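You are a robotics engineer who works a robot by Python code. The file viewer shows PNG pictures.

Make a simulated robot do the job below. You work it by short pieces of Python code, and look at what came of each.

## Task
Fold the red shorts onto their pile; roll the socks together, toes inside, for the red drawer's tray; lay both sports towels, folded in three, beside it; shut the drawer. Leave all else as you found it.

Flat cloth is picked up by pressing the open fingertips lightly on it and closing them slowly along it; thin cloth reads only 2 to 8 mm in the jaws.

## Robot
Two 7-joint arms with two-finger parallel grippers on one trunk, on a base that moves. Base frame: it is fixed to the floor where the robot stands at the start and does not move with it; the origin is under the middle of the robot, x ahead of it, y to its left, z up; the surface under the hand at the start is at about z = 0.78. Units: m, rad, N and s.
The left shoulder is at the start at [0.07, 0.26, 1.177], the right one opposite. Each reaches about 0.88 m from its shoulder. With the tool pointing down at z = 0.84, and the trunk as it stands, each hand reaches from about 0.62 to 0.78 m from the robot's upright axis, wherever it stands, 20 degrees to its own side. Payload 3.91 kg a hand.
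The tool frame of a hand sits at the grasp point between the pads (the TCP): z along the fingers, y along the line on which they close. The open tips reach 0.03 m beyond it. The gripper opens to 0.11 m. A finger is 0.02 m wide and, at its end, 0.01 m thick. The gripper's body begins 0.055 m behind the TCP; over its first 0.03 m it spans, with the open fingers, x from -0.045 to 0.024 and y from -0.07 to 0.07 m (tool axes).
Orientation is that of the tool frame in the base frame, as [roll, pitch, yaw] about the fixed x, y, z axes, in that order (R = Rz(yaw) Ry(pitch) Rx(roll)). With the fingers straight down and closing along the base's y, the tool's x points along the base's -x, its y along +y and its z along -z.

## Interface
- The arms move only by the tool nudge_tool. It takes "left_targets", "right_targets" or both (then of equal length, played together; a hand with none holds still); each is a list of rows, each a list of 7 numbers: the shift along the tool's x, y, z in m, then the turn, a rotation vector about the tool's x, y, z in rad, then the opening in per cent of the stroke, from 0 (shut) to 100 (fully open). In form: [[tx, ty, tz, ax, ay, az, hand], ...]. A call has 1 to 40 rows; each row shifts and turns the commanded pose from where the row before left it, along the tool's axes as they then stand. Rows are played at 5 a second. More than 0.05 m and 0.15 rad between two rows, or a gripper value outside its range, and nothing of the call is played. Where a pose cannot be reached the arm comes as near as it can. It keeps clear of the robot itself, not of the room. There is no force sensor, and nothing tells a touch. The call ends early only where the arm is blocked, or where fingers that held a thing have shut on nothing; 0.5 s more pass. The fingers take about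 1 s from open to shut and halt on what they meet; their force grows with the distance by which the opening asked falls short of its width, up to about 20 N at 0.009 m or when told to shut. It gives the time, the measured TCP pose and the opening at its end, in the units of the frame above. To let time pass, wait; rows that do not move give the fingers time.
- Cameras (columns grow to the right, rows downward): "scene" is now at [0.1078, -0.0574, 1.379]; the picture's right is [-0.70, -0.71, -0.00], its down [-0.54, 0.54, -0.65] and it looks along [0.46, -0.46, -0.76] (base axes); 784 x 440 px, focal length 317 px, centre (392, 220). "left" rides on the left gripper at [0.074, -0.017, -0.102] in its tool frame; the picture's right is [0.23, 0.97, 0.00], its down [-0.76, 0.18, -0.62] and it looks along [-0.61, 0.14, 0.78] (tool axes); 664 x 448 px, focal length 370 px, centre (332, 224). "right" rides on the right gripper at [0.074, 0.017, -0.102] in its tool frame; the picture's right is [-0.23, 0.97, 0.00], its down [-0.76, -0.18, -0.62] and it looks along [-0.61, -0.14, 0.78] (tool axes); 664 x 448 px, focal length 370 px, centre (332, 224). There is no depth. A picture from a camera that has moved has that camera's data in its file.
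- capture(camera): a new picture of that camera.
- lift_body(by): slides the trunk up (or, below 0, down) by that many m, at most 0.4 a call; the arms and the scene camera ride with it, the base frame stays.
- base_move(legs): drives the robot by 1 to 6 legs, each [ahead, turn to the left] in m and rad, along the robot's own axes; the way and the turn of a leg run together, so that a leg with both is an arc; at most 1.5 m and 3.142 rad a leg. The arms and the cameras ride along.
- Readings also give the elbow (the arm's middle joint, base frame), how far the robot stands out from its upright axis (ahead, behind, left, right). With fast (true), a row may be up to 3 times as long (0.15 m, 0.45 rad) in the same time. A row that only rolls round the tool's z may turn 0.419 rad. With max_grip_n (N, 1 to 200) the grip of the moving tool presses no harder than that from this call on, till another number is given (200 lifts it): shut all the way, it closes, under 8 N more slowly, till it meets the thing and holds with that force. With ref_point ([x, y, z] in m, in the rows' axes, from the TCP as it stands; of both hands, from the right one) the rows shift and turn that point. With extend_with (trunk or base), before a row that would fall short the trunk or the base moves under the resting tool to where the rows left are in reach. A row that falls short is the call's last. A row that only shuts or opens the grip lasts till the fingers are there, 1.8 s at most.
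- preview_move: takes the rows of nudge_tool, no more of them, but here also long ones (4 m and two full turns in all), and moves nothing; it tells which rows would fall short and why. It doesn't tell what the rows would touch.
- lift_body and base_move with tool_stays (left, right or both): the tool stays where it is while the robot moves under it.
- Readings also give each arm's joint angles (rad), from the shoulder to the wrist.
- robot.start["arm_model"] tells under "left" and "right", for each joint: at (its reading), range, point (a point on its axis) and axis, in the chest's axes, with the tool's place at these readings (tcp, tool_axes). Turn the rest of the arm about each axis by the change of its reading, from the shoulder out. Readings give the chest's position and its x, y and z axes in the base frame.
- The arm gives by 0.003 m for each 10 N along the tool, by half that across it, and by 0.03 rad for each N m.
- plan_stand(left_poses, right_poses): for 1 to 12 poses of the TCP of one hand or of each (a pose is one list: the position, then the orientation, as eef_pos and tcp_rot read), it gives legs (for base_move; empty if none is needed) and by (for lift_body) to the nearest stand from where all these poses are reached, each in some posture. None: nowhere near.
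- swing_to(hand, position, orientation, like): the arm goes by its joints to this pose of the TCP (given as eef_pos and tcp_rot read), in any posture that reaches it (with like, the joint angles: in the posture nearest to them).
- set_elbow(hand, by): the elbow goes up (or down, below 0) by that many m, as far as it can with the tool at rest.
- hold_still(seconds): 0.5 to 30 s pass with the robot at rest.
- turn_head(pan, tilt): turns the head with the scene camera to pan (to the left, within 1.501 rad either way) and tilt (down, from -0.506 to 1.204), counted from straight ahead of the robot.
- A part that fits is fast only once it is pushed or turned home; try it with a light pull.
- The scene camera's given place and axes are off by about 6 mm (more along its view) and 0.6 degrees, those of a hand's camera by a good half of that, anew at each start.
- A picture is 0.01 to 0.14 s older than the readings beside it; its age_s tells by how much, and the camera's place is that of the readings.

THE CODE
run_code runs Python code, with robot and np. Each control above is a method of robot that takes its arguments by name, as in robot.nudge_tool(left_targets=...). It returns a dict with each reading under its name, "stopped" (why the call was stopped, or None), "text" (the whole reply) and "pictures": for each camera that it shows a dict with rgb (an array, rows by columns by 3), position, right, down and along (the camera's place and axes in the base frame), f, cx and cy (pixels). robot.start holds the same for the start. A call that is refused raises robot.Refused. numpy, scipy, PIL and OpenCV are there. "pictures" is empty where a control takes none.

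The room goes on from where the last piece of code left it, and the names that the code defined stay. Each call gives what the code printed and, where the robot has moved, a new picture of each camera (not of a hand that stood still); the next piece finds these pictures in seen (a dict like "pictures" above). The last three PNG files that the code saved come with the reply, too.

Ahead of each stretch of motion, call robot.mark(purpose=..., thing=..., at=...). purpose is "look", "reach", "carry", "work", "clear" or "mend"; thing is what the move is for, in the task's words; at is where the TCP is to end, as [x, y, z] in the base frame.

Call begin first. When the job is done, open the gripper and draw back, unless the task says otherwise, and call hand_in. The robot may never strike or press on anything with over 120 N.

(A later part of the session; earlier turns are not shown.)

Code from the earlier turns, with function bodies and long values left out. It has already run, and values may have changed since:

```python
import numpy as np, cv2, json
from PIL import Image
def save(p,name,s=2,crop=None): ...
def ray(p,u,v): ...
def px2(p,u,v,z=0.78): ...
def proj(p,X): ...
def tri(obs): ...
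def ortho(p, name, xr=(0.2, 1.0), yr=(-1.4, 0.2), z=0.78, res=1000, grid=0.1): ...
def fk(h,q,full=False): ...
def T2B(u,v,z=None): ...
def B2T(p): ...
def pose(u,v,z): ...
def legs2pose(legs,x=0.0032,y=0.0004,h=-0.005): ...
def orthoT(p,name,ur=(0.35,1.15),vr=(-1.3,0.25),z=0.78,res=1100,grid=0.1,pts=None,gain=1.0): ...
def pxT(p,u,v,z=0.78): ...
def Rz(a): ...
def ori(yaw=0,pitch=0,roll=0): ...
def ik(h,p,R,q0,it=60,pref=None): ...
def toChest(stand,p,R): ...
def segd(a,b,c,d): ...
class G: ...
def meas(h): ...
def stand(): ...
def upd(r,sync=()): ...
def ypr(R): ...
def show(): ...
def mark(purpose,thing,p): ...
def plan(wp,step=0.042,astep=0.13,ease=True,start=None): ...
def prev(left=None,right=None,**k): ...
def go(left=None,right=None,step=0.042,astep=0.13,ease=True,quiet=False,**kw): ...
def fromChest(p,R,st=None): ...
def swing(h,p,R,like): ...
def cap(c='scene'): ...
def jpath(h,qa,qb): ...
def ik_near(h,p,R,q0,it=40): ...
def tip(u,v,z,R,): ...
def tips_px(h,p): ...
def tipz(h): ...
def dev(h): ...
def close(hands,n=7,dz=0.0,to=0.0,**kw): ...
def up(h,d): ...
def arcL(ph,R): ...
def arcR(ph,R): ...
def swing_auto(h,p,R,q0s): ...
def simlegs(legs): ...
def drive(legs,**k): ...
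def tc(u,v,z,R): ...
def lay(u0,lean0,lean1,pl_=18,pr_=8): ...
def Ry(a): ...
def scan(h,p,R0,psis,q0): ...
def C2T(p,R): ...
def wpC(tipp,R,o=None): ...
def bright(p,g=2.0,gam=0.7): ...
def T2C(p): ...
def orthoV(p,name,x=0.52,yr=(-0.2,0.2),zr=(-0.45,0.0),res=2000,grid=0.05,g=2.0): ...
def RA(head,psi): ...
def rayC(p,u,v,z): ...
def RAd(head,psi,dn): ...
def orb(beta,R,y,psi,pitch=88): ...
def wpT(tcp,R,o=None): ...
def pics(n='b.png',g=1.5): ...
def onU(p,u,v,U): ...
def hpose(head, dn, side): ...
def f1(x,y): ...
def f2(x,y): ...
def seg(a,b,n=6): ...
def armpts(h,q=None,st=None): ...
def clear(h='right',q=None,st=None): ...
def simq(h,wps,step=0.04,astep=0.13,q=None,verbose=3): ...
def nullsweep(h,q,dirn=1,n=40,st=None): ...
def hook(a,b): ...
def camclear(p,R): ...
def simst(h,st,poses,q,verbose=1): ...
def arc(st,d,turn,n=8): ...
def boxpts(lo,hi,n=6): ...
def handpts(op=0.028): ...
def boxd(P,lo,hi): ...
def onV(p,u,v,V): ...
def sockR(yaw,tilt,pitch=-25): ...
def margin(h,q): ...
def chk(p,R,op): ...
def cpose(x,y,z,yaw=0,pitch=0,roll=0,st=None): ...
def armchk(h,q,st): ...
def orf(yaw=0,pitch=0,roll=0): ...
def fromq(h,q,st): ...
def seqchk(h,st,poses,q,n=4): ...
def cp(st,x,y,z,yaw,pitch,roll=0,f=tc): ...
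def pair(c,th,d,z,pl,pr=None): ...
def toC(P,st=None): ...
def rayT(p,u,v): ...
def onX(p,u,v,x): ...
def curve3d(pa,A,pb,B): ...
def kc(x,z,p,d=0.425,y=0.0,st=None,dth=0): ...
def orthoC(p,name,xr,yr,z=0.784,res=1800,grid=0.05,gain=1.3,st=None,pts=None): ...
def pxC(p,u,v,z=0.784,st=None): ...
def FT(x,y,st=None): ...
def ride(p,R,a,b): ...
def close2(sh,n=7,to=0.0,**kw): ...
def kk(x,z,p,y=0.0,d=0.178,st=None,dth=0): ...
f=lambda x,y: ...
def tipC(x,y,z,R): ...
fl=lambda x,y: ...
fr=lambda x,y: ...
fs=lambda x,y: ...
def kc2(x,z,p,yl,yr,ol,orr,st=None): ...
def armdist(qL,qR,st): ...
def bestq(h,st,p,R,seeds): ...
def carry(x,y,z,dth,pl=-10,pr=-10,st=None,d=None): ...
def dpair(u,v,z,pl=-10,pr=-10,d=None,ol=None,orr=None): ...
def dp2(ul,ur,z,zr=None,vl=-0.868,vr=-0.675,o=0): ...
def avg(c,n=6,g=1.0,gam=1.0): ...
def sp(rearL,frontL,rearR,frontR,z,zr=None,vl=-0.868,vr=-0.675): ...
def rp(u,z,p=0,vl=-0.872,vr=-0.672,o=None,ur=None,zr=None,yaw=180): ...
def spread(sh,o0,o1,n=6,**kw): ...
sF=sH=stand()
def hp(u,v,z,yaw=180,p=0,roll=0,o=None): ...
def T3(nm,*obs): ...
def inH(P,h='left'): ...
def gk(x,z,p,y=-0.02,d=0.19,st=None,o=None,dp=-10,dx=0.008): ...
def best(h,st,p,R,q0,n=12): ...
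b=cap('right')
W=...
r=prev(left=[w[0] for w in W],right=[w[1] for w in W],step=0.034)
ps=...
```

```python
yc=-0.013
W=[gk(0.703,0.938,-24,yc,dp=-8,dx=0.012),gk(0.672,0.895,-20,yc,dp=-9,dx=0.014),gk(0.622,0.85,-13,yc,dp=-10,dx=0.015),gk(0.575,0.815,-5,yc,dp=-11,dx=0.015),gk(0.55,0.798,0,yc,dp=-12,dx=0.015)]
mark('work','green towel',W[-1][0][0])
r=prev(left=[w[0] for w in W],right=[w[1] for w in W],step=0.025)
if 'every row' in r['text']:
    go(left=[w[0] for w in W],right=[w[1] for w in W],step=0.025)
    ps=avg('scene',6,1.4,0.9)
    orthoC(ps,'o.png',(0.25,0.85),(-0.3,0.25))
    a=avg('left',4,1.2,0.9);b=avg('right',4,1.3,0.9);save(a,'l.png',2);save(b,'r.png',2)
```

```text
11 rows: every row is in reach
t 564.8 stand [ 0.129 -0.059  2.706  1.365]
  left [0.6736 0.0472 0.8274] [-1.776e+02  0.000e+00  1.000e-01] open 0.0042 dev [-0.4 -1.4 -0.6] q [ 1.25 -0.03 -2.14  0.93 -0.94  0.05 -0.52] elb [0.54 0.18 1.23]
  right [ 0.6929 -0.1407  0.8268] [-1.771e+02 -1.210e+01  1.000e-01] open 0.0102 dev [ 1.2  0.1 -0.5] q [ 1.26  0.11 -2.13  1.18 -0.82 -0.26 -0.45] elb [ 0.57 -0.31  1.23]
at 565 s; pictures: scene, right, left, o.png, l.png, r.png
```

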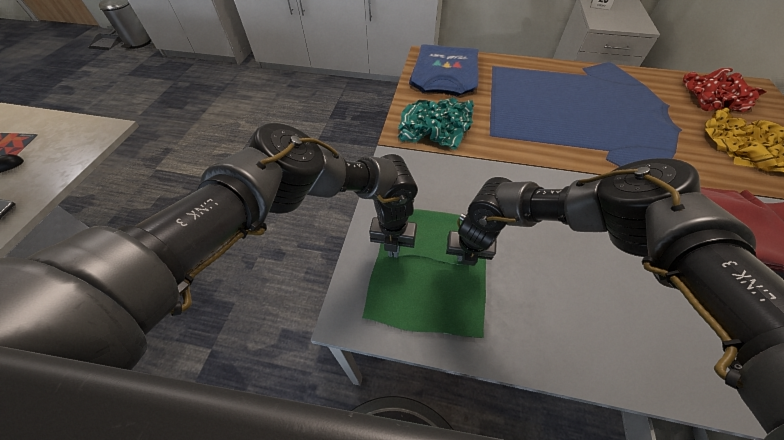

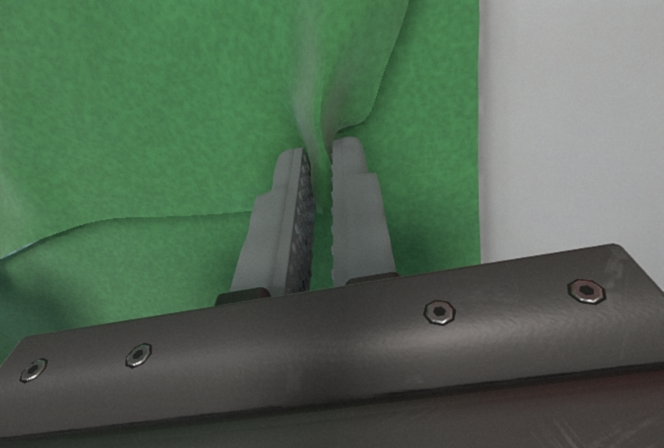

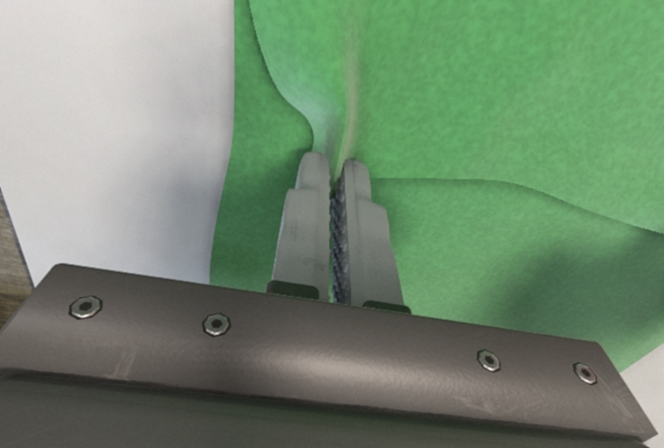

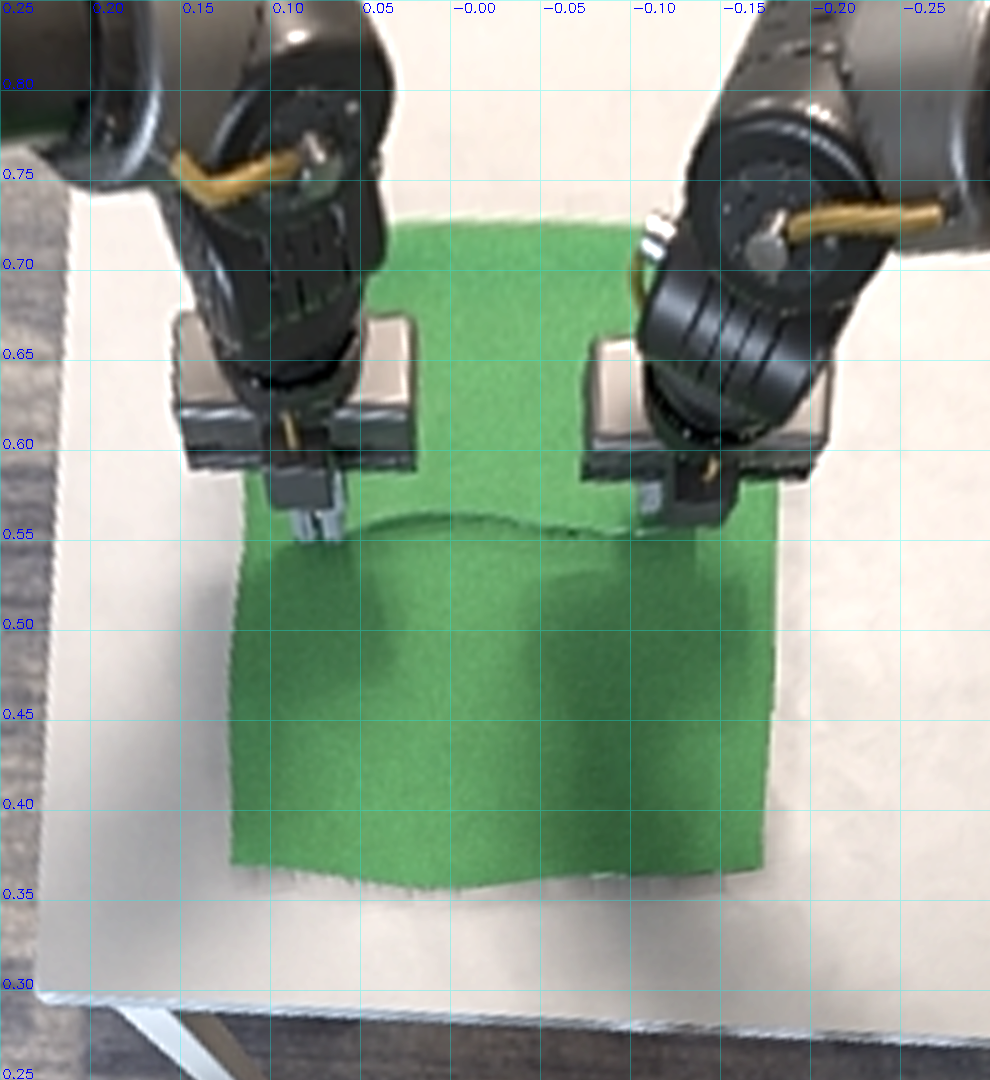

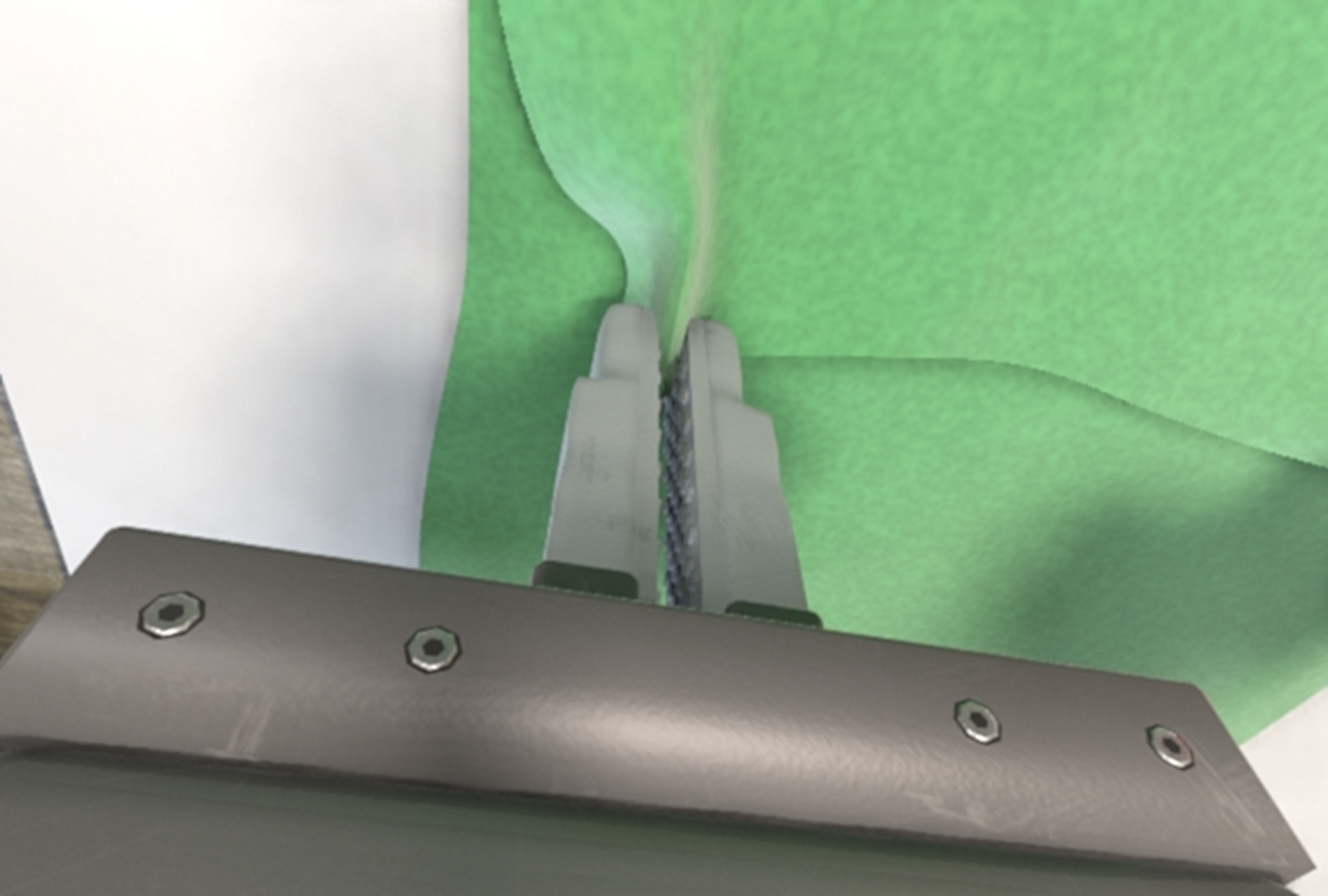

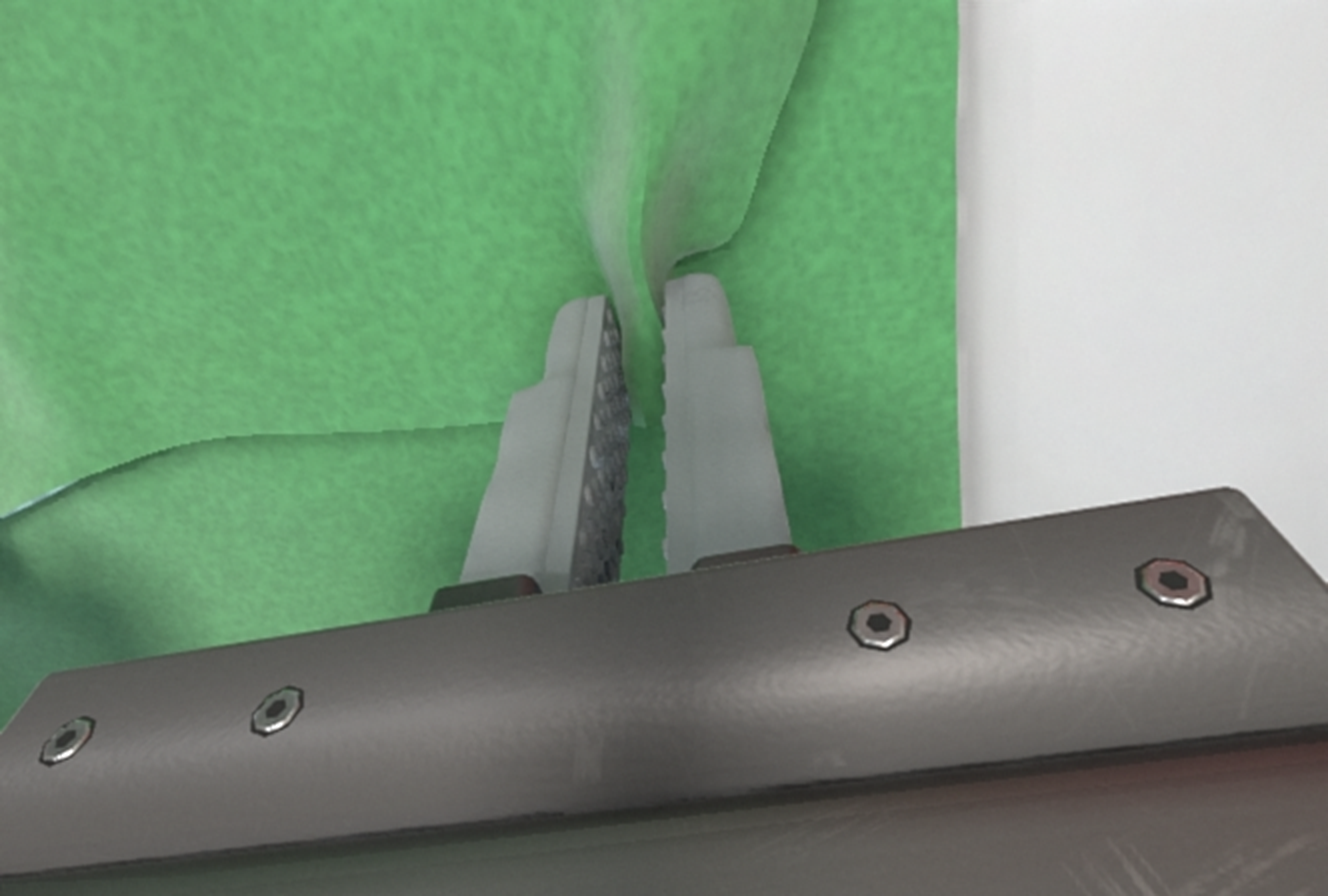

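```python
w=gk(0.549,0.7848,0,yc,d=0.18,dp=-12,dx=0.015)
w=(w[0],(w[1][0]+np.array([0,0,0.0018]),w[1][1],None))
go(left=[w[0]],right=[w[1]],step=0.006,quiet=True);print(dev('left'),dev('right'),tipz('left'),tipz('right'))
ey=Rz(np.radians(sH[2]))@np.array([0,1.,0])
mark('clear','green towel',w[0][0]+ey*0.023)
spread({'left':ey*0.023,'right':-ey*0.023},6,42)
a=avg('left',4,1.2,0.9);b=avg('right',4,1.3,0.9);save(a,'l.png',2);save(b,'r.png',2)
```

```text
[-0.5 -0.7  1.6] [1.2 0.4 2.2] [np.float64(0.7864020799556011), np.float64(0.7863979250223319)] [np.float64(0.7866446675900951), np.float64(0.7866698745358129)]
opened [('left', 0.0441, array([-0.6, -3. ,  1.1])), ('right', 0.0465, array([1.1, 1.7, 1.3]))]
at 568 s; pictures: scene, right, left, l.png, r.png
```

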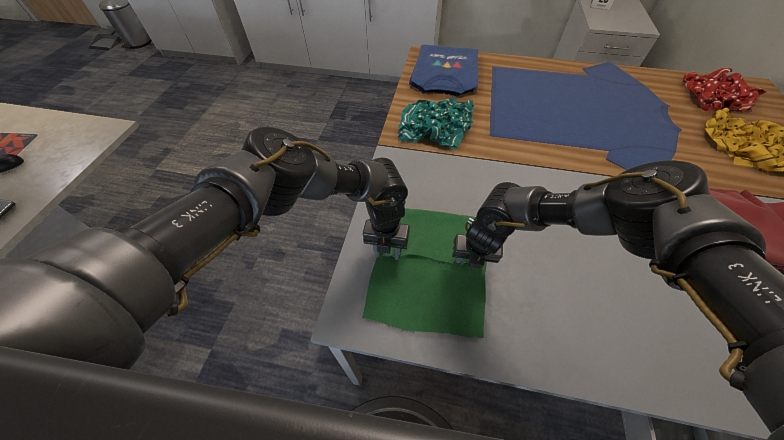

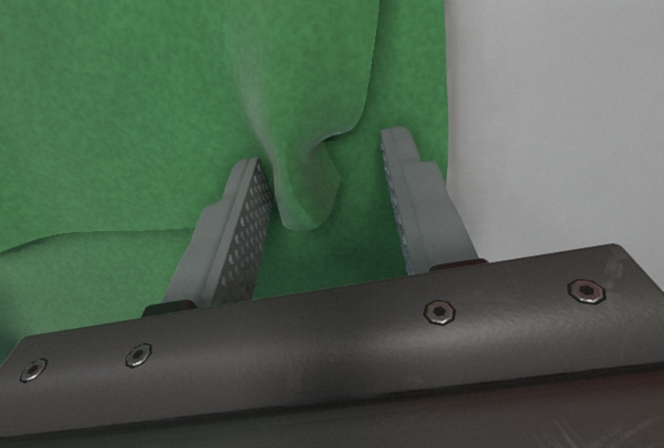

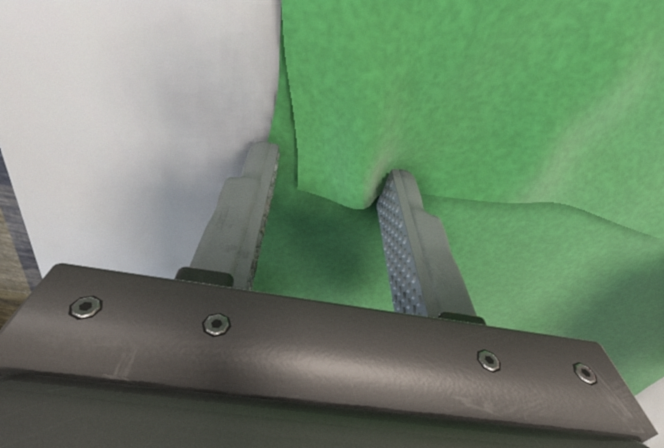

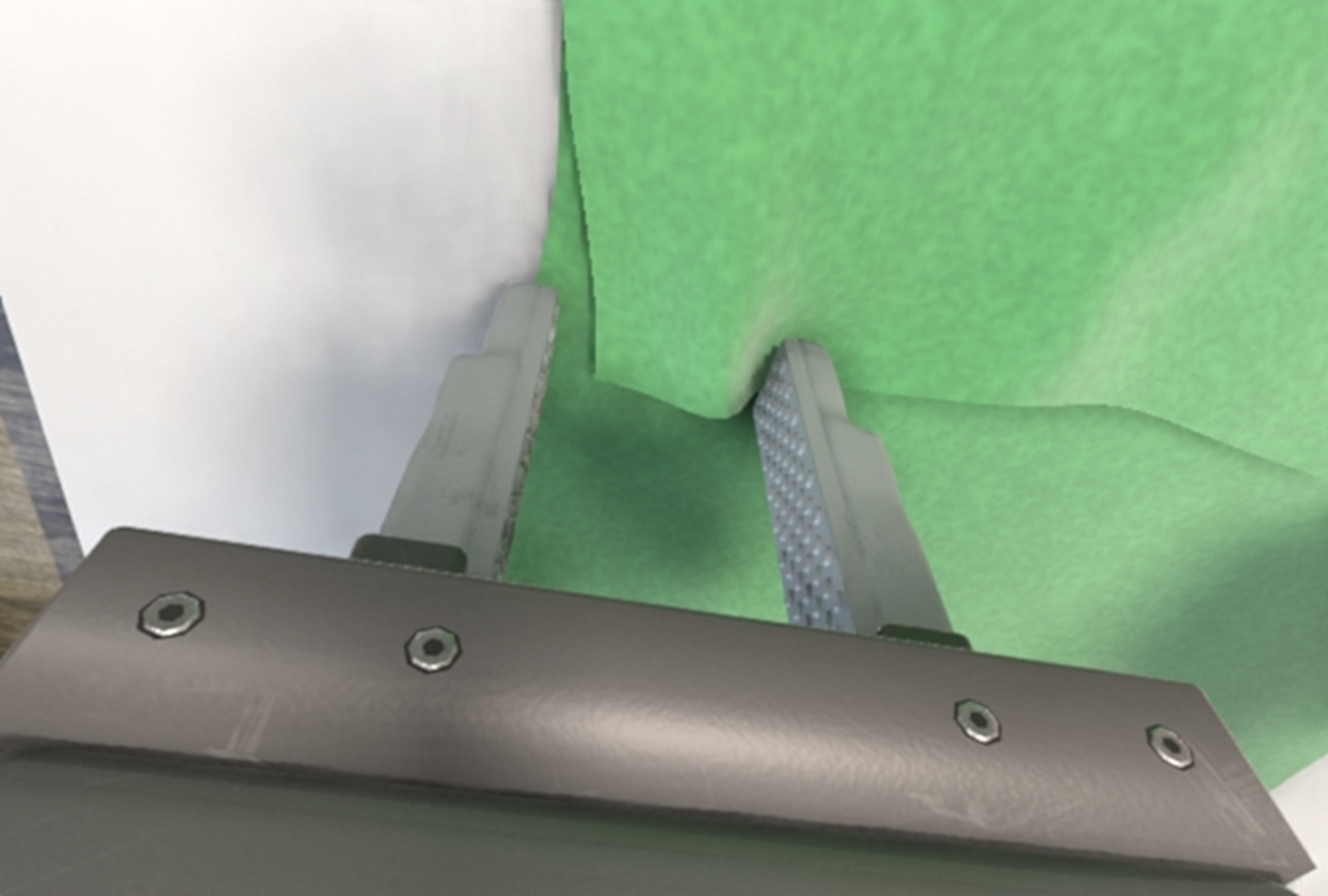

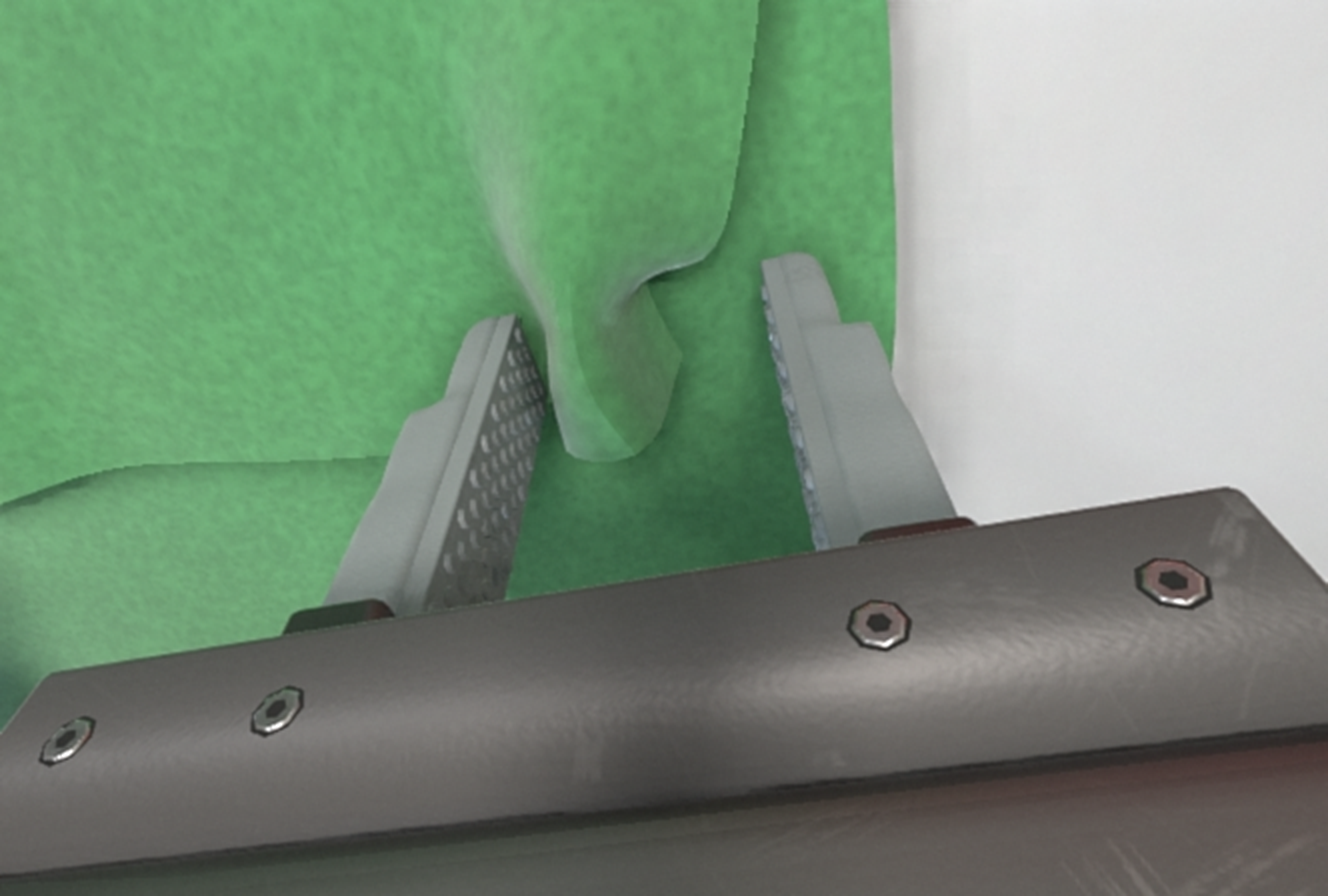

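```python
p0,R0=G.cmd['right']
WR=[(p0-ey*0.008+np.array([0,0,0.0035]),R0,None),(p0-ey*0.05+np.array([0,0,0.0035]),R0,None)]
mark('work','green towel',WR[-1][0])
go(right=WR,step=0.012,quiet=True);print(dev('right'))
b=avg('right',4,1.3,0.9);save(b,'r.png',2)
```

```text
[0.7 0.3 0.4]
at 570 s; pictures: scene, right, r.png
```

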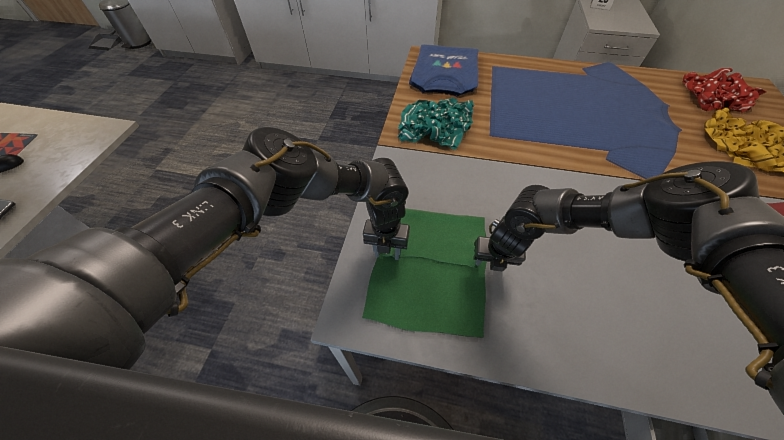

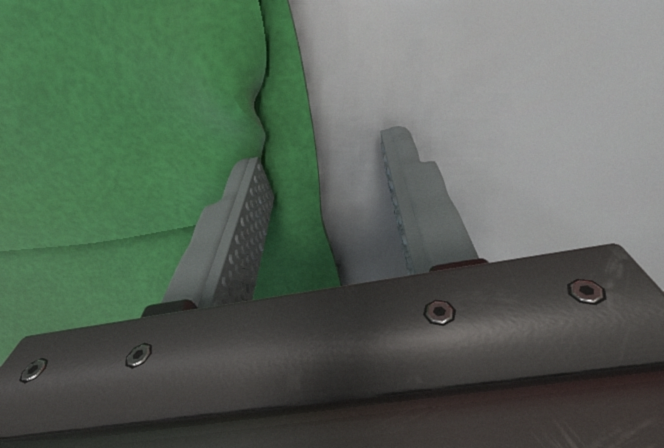

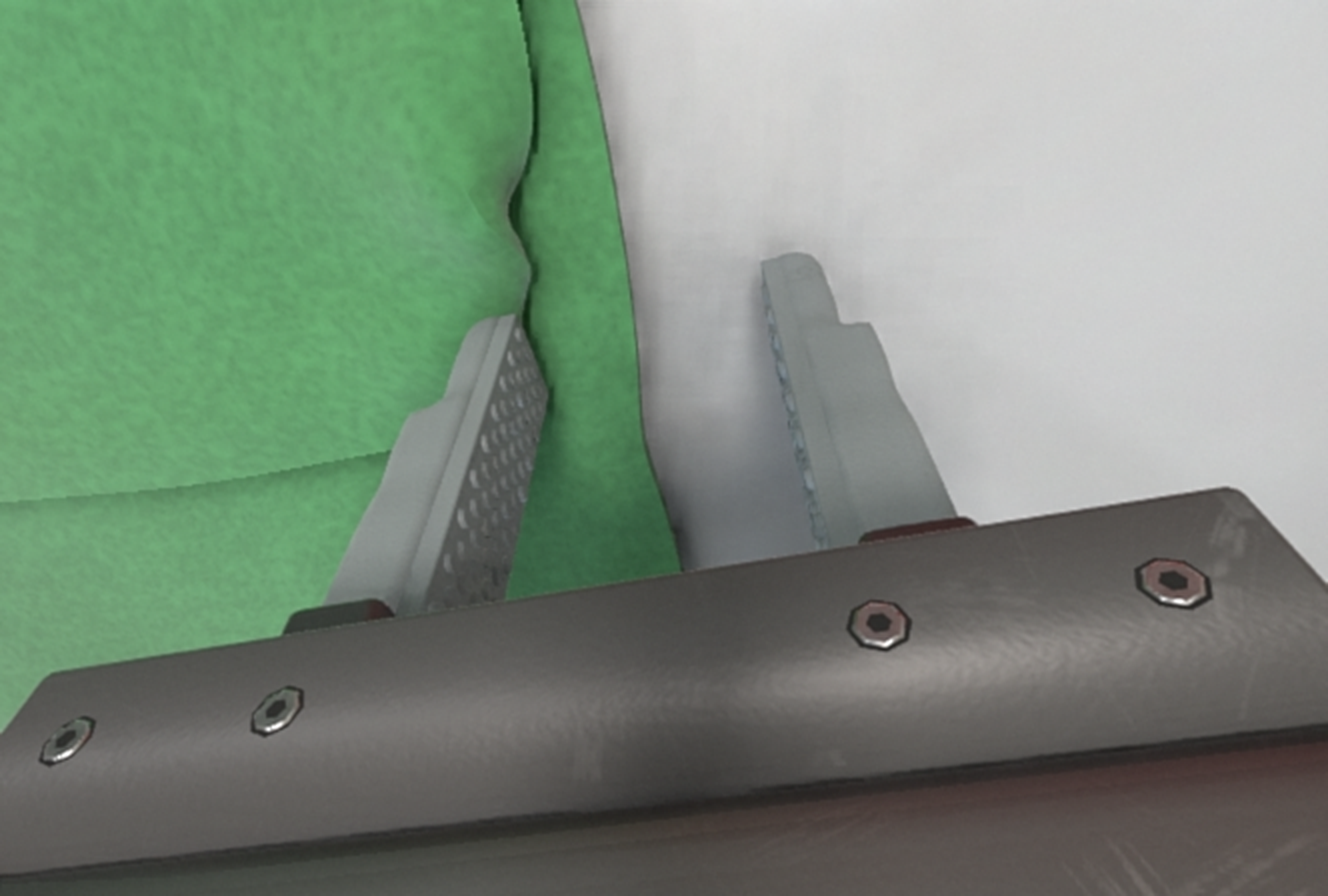

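```python
def g2(x,z,p,d,y=-0.017,o=None): return gk(x,z,p,y,d=d,dp=0,dx=0,o=o)
pl0,Rl0=G.cmd['left'];pr0,Rr0=G.cmd['right'];up=np.array([0,0,0.03])
W=[((pl0+up,Rl0,44),(pr0+up,Rr0,44)),g2(0.46,0.845,-12,0.24,o=44),g2(0.39,0.82,-24,0.222,o=44)]
mark('reach','green towel',W[-1][0][0])
r=prev(left=[w[0] for w in W],right=[w[1] for w in W])
if 'every row' in r['text']:
    go(left=[w[0] for w in W],right=[w[1] for w in W],quiet=True)
    c=dict(G.cmd);upd(robot.lift_body(by=-0.135,tool_stays='both'),('left','right'));show()
    ps=avg('scene',6,1.4,0.9)
    orthoC(ps,'o.png',(0.25,0.85),(-0.3,0.25))
    a=avg('left',4,1.2,0.9);b=avg('right',4,1.3,0.9)
    A=orthoC(a,None,(0.32,0.58),(0.0,0.18),res=3000,grid=0.02,gain=1);B=orthoC(b,None,(0.32,0.58),(-0.22,-0.04),res=3000,grid=0.02,gain=1)
    Image.fromarray(np.hstack([A,B[:, :A.shape[1]]])).save('h.png')
```

```text
7 rows: every row is in reach
t 574.4 stand [ 0.129 -0.059  2.706  1.23 ]
  left [0.5014 0.0516 0.8479] [-1.773e+02 -2.390e+01  1.000e-01] open 0.048 dev [0. 0. 0.] q [ 1.52 -0.04 -2.16  2.26 -1.46 -0.72  0.83] elb [0.56 0.18 1.19]
  right [ 0.5132 -0.1699  0.8476] [-1.772e+02 -2.400e+01  1.000e-01] open 0.0495 dev [0. 0. 0.] q [ 1.52  0.03 -2.2   2.32 -1.46 -0.77  0.83] elb [ 0.59 -0.29  1.19]
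at 574 s; pictures: scene, right, left, o.png, h.png
```

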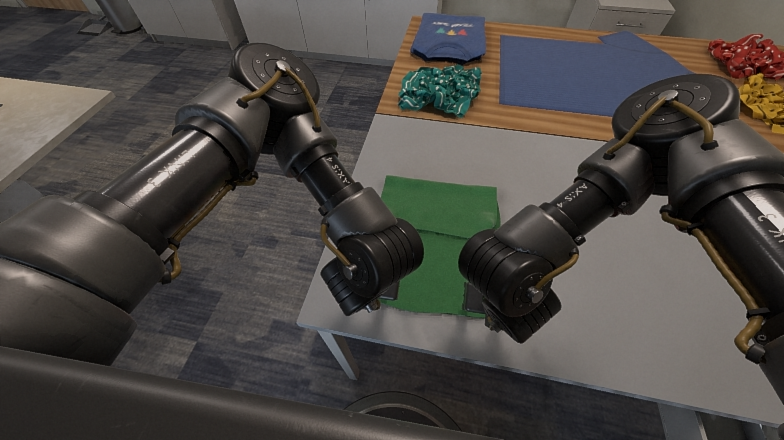

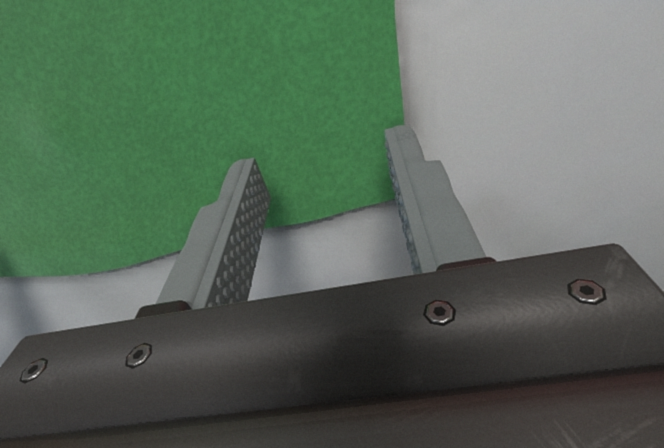

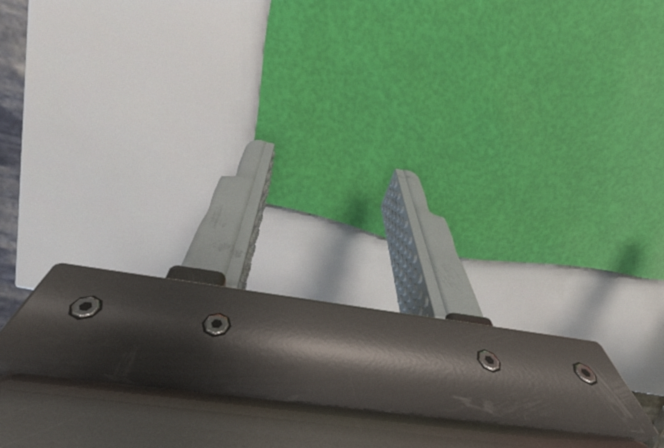

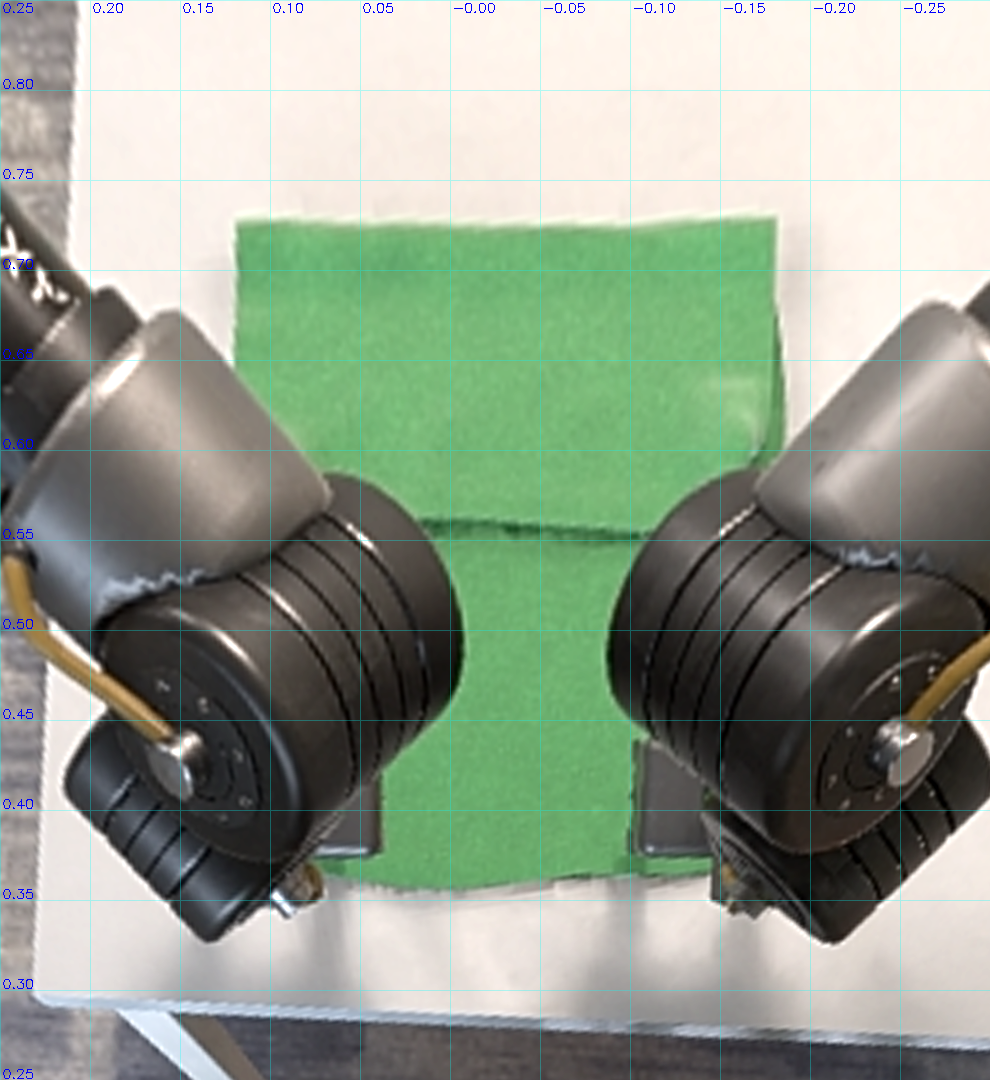

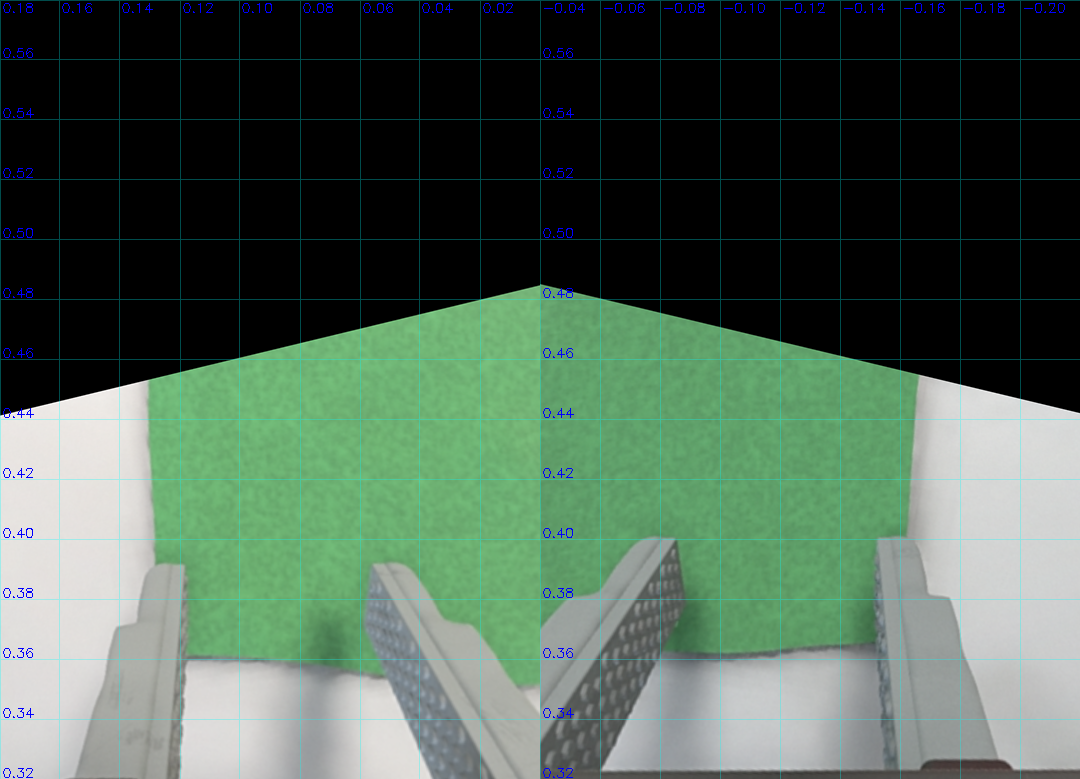

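```python
Rn=ori(sH[2]+180,-22)
def tp2(x,z,yl,yr,R,o=None): return (tip(*FT(x,yl),z,R),R,o),(tip(*FT(x,yr),z,R),R,o)
W=[tp2(0.374,0.795,0.092,-0.129,Rn,44),tp2(0.374,0.7818,0.092,-0.129,Rn,44)]
r=prev(left=[w[0] for w in W],right=[w[1] for w in W],step=0.013)
if 'every row' in r['text']:
    go(left=[w[0] for w in W],right=[w[1] for w in W],step=0.013);print(tipz('left'),tipz('right'))
    if min(dev('left')[2],dev('right')[2])>0.7:
        close2({'left':-ey*0.02,'right':ey*0.02},n=6)
    a=avg('left',4,1.2,0.9);b=avg('right',4,1.3,0.9);save(np.hstack([a['rgb'][60:300,180:480],b['rgb'][60:300,180:480]]),'h.png',2.5)
```

```text
4 rows: every row is in reach
t 575.9 stand [ 0.129 -0.059  2.706  1.23 ]
  left [0.4951 0.0498 0.8146] [-177.3  -22.1   -0. ] open 0.048 dev [-0.6 -0.4  1.2] q [ 1.51 -0.08 -2.28  2.17 -1.27 -0.74  0.73] elb [0.56 0.17 1.19]
  right [ 0.5055 -0.1703  0.8143] [-1.773e+02 -2.230e+01 -1.000e-01] open 0.0468 dev [-0.8  0.3  0.9] q [ 1.5   0.01 -2.32  2.24 -1.27 -0.81  0.72] elb [ 0.59 -0.28  1.18]
[np.float64(0.7830526616478599), np.float64(0.7830322834068945)] [np.float64(0.7827876431981957), np.float64(0.7827098337451615)]
closed [('left', 0.0048, array([-0.3,  0.6,  1.1])), ('right', 0.0111, array([-0.9,  0.9,  1.1]))]
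at 578 s; pictures: scene, right, left, h.png
```

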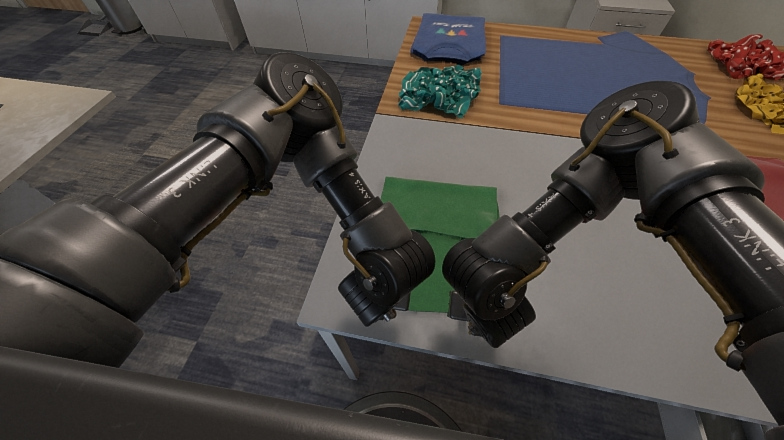

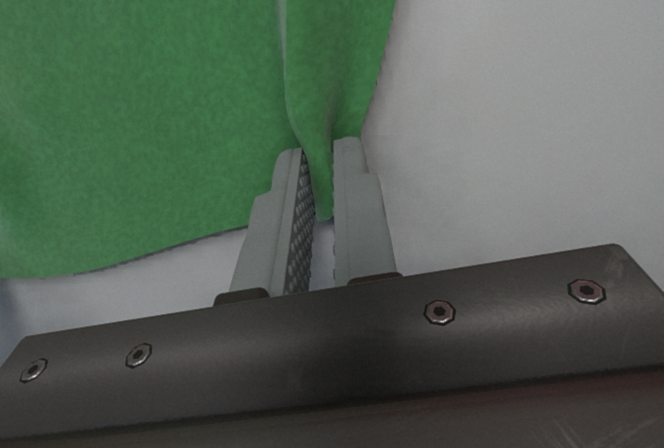

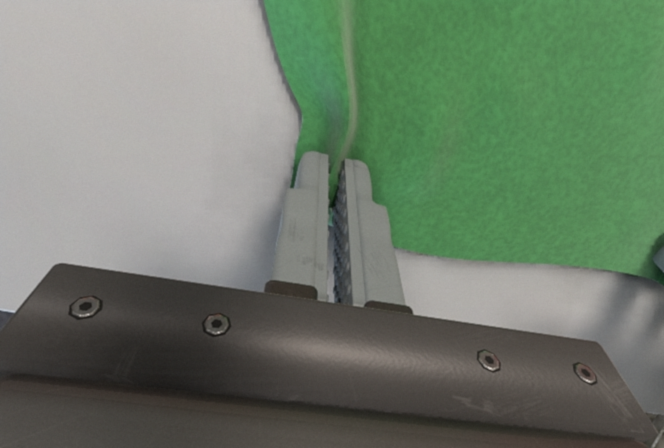

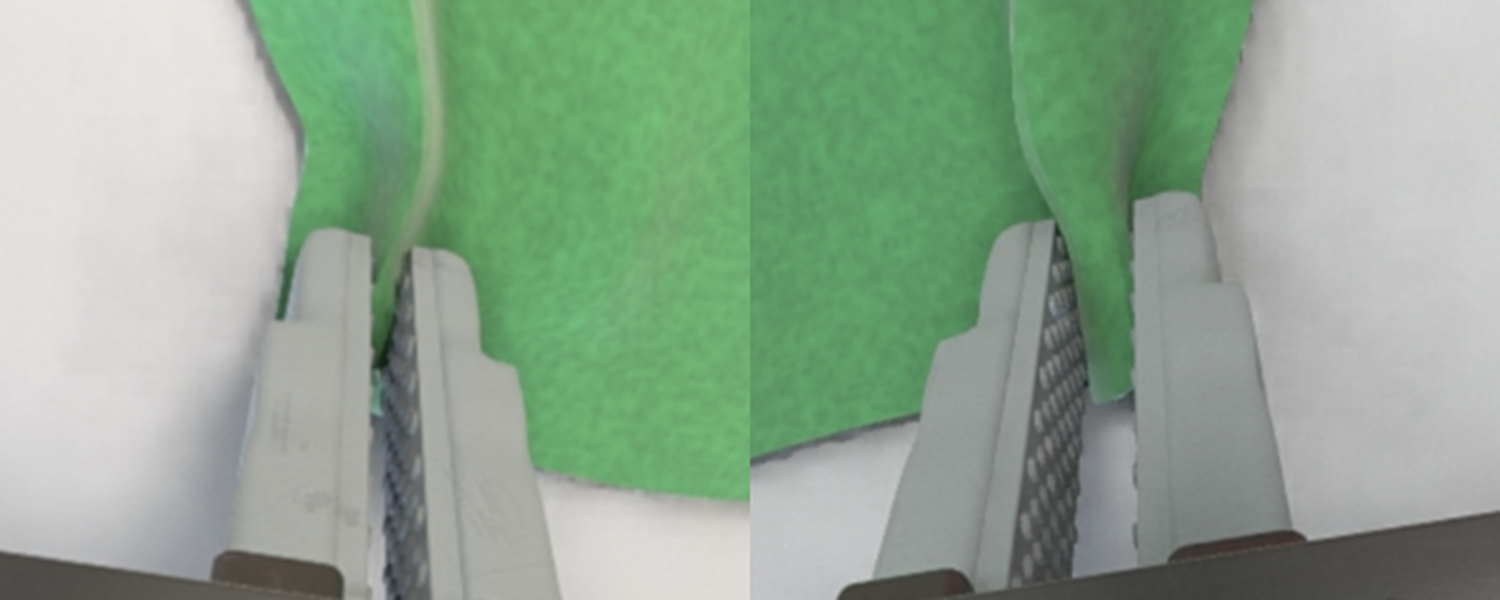

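```python
def f2(x,z,p,d=0.181,o=None): return g2(x,z,p,d,y=-0.0185,o=o)
W=[f2(0.395,0.825,-22),f2(0.45,0.888,-22),f2(0.53,0.912,-19),f2(0.59,0.888,-13),f2(0.635,0.848,-7),f2(0.655,0.824,-5)]
mark('work','green towel',W[-1][0][0])
r=prev(left=[w[0] for w in W],right=[w[1] for w in W],step=0.03)
if 'every row' in r['text']:
    go(left=[w[0] for w in W],right=[w[1] for w in W],step=0.03)
    ps=avg('scene',6,1.4,0.9)
    orthoC(ps,'o.png',(0.45,0.85),(-0.25,0.2),res=2400)
    a=avg('left',4,1.2,0.9);b=avg('right',4,1.3,0.9);save(a,'l.png',2);save(b,'r.png',2)
```

```text
14 rows: every row is in reach
t 581.2 stand [ 0.129 -0.059  2.706  1.229]
  left [0.776  0.0432 0.8533] [-177.5   -5.3    0.2] open 0.0048 dev [-0.8 -0.3 -0.6] q [ 1.57 -0.09 -2.22  0.86 -1.    0.32 -0.5 ] elb [0.56 0.16 1.21]
  right [ 0.785  -0.1369  0.8533] [-177.3   -5.2   -0.2] open 0.0108 dev [-0.3  0.4 -0.6] q [ 1.57  0.01 -2.17  0.95 -1.01  0.26 -0.52] elb [ 0.59 -0.28  1.21]
at 581 s; pictures: scene, right, left, o.png, l.png, r.png
```

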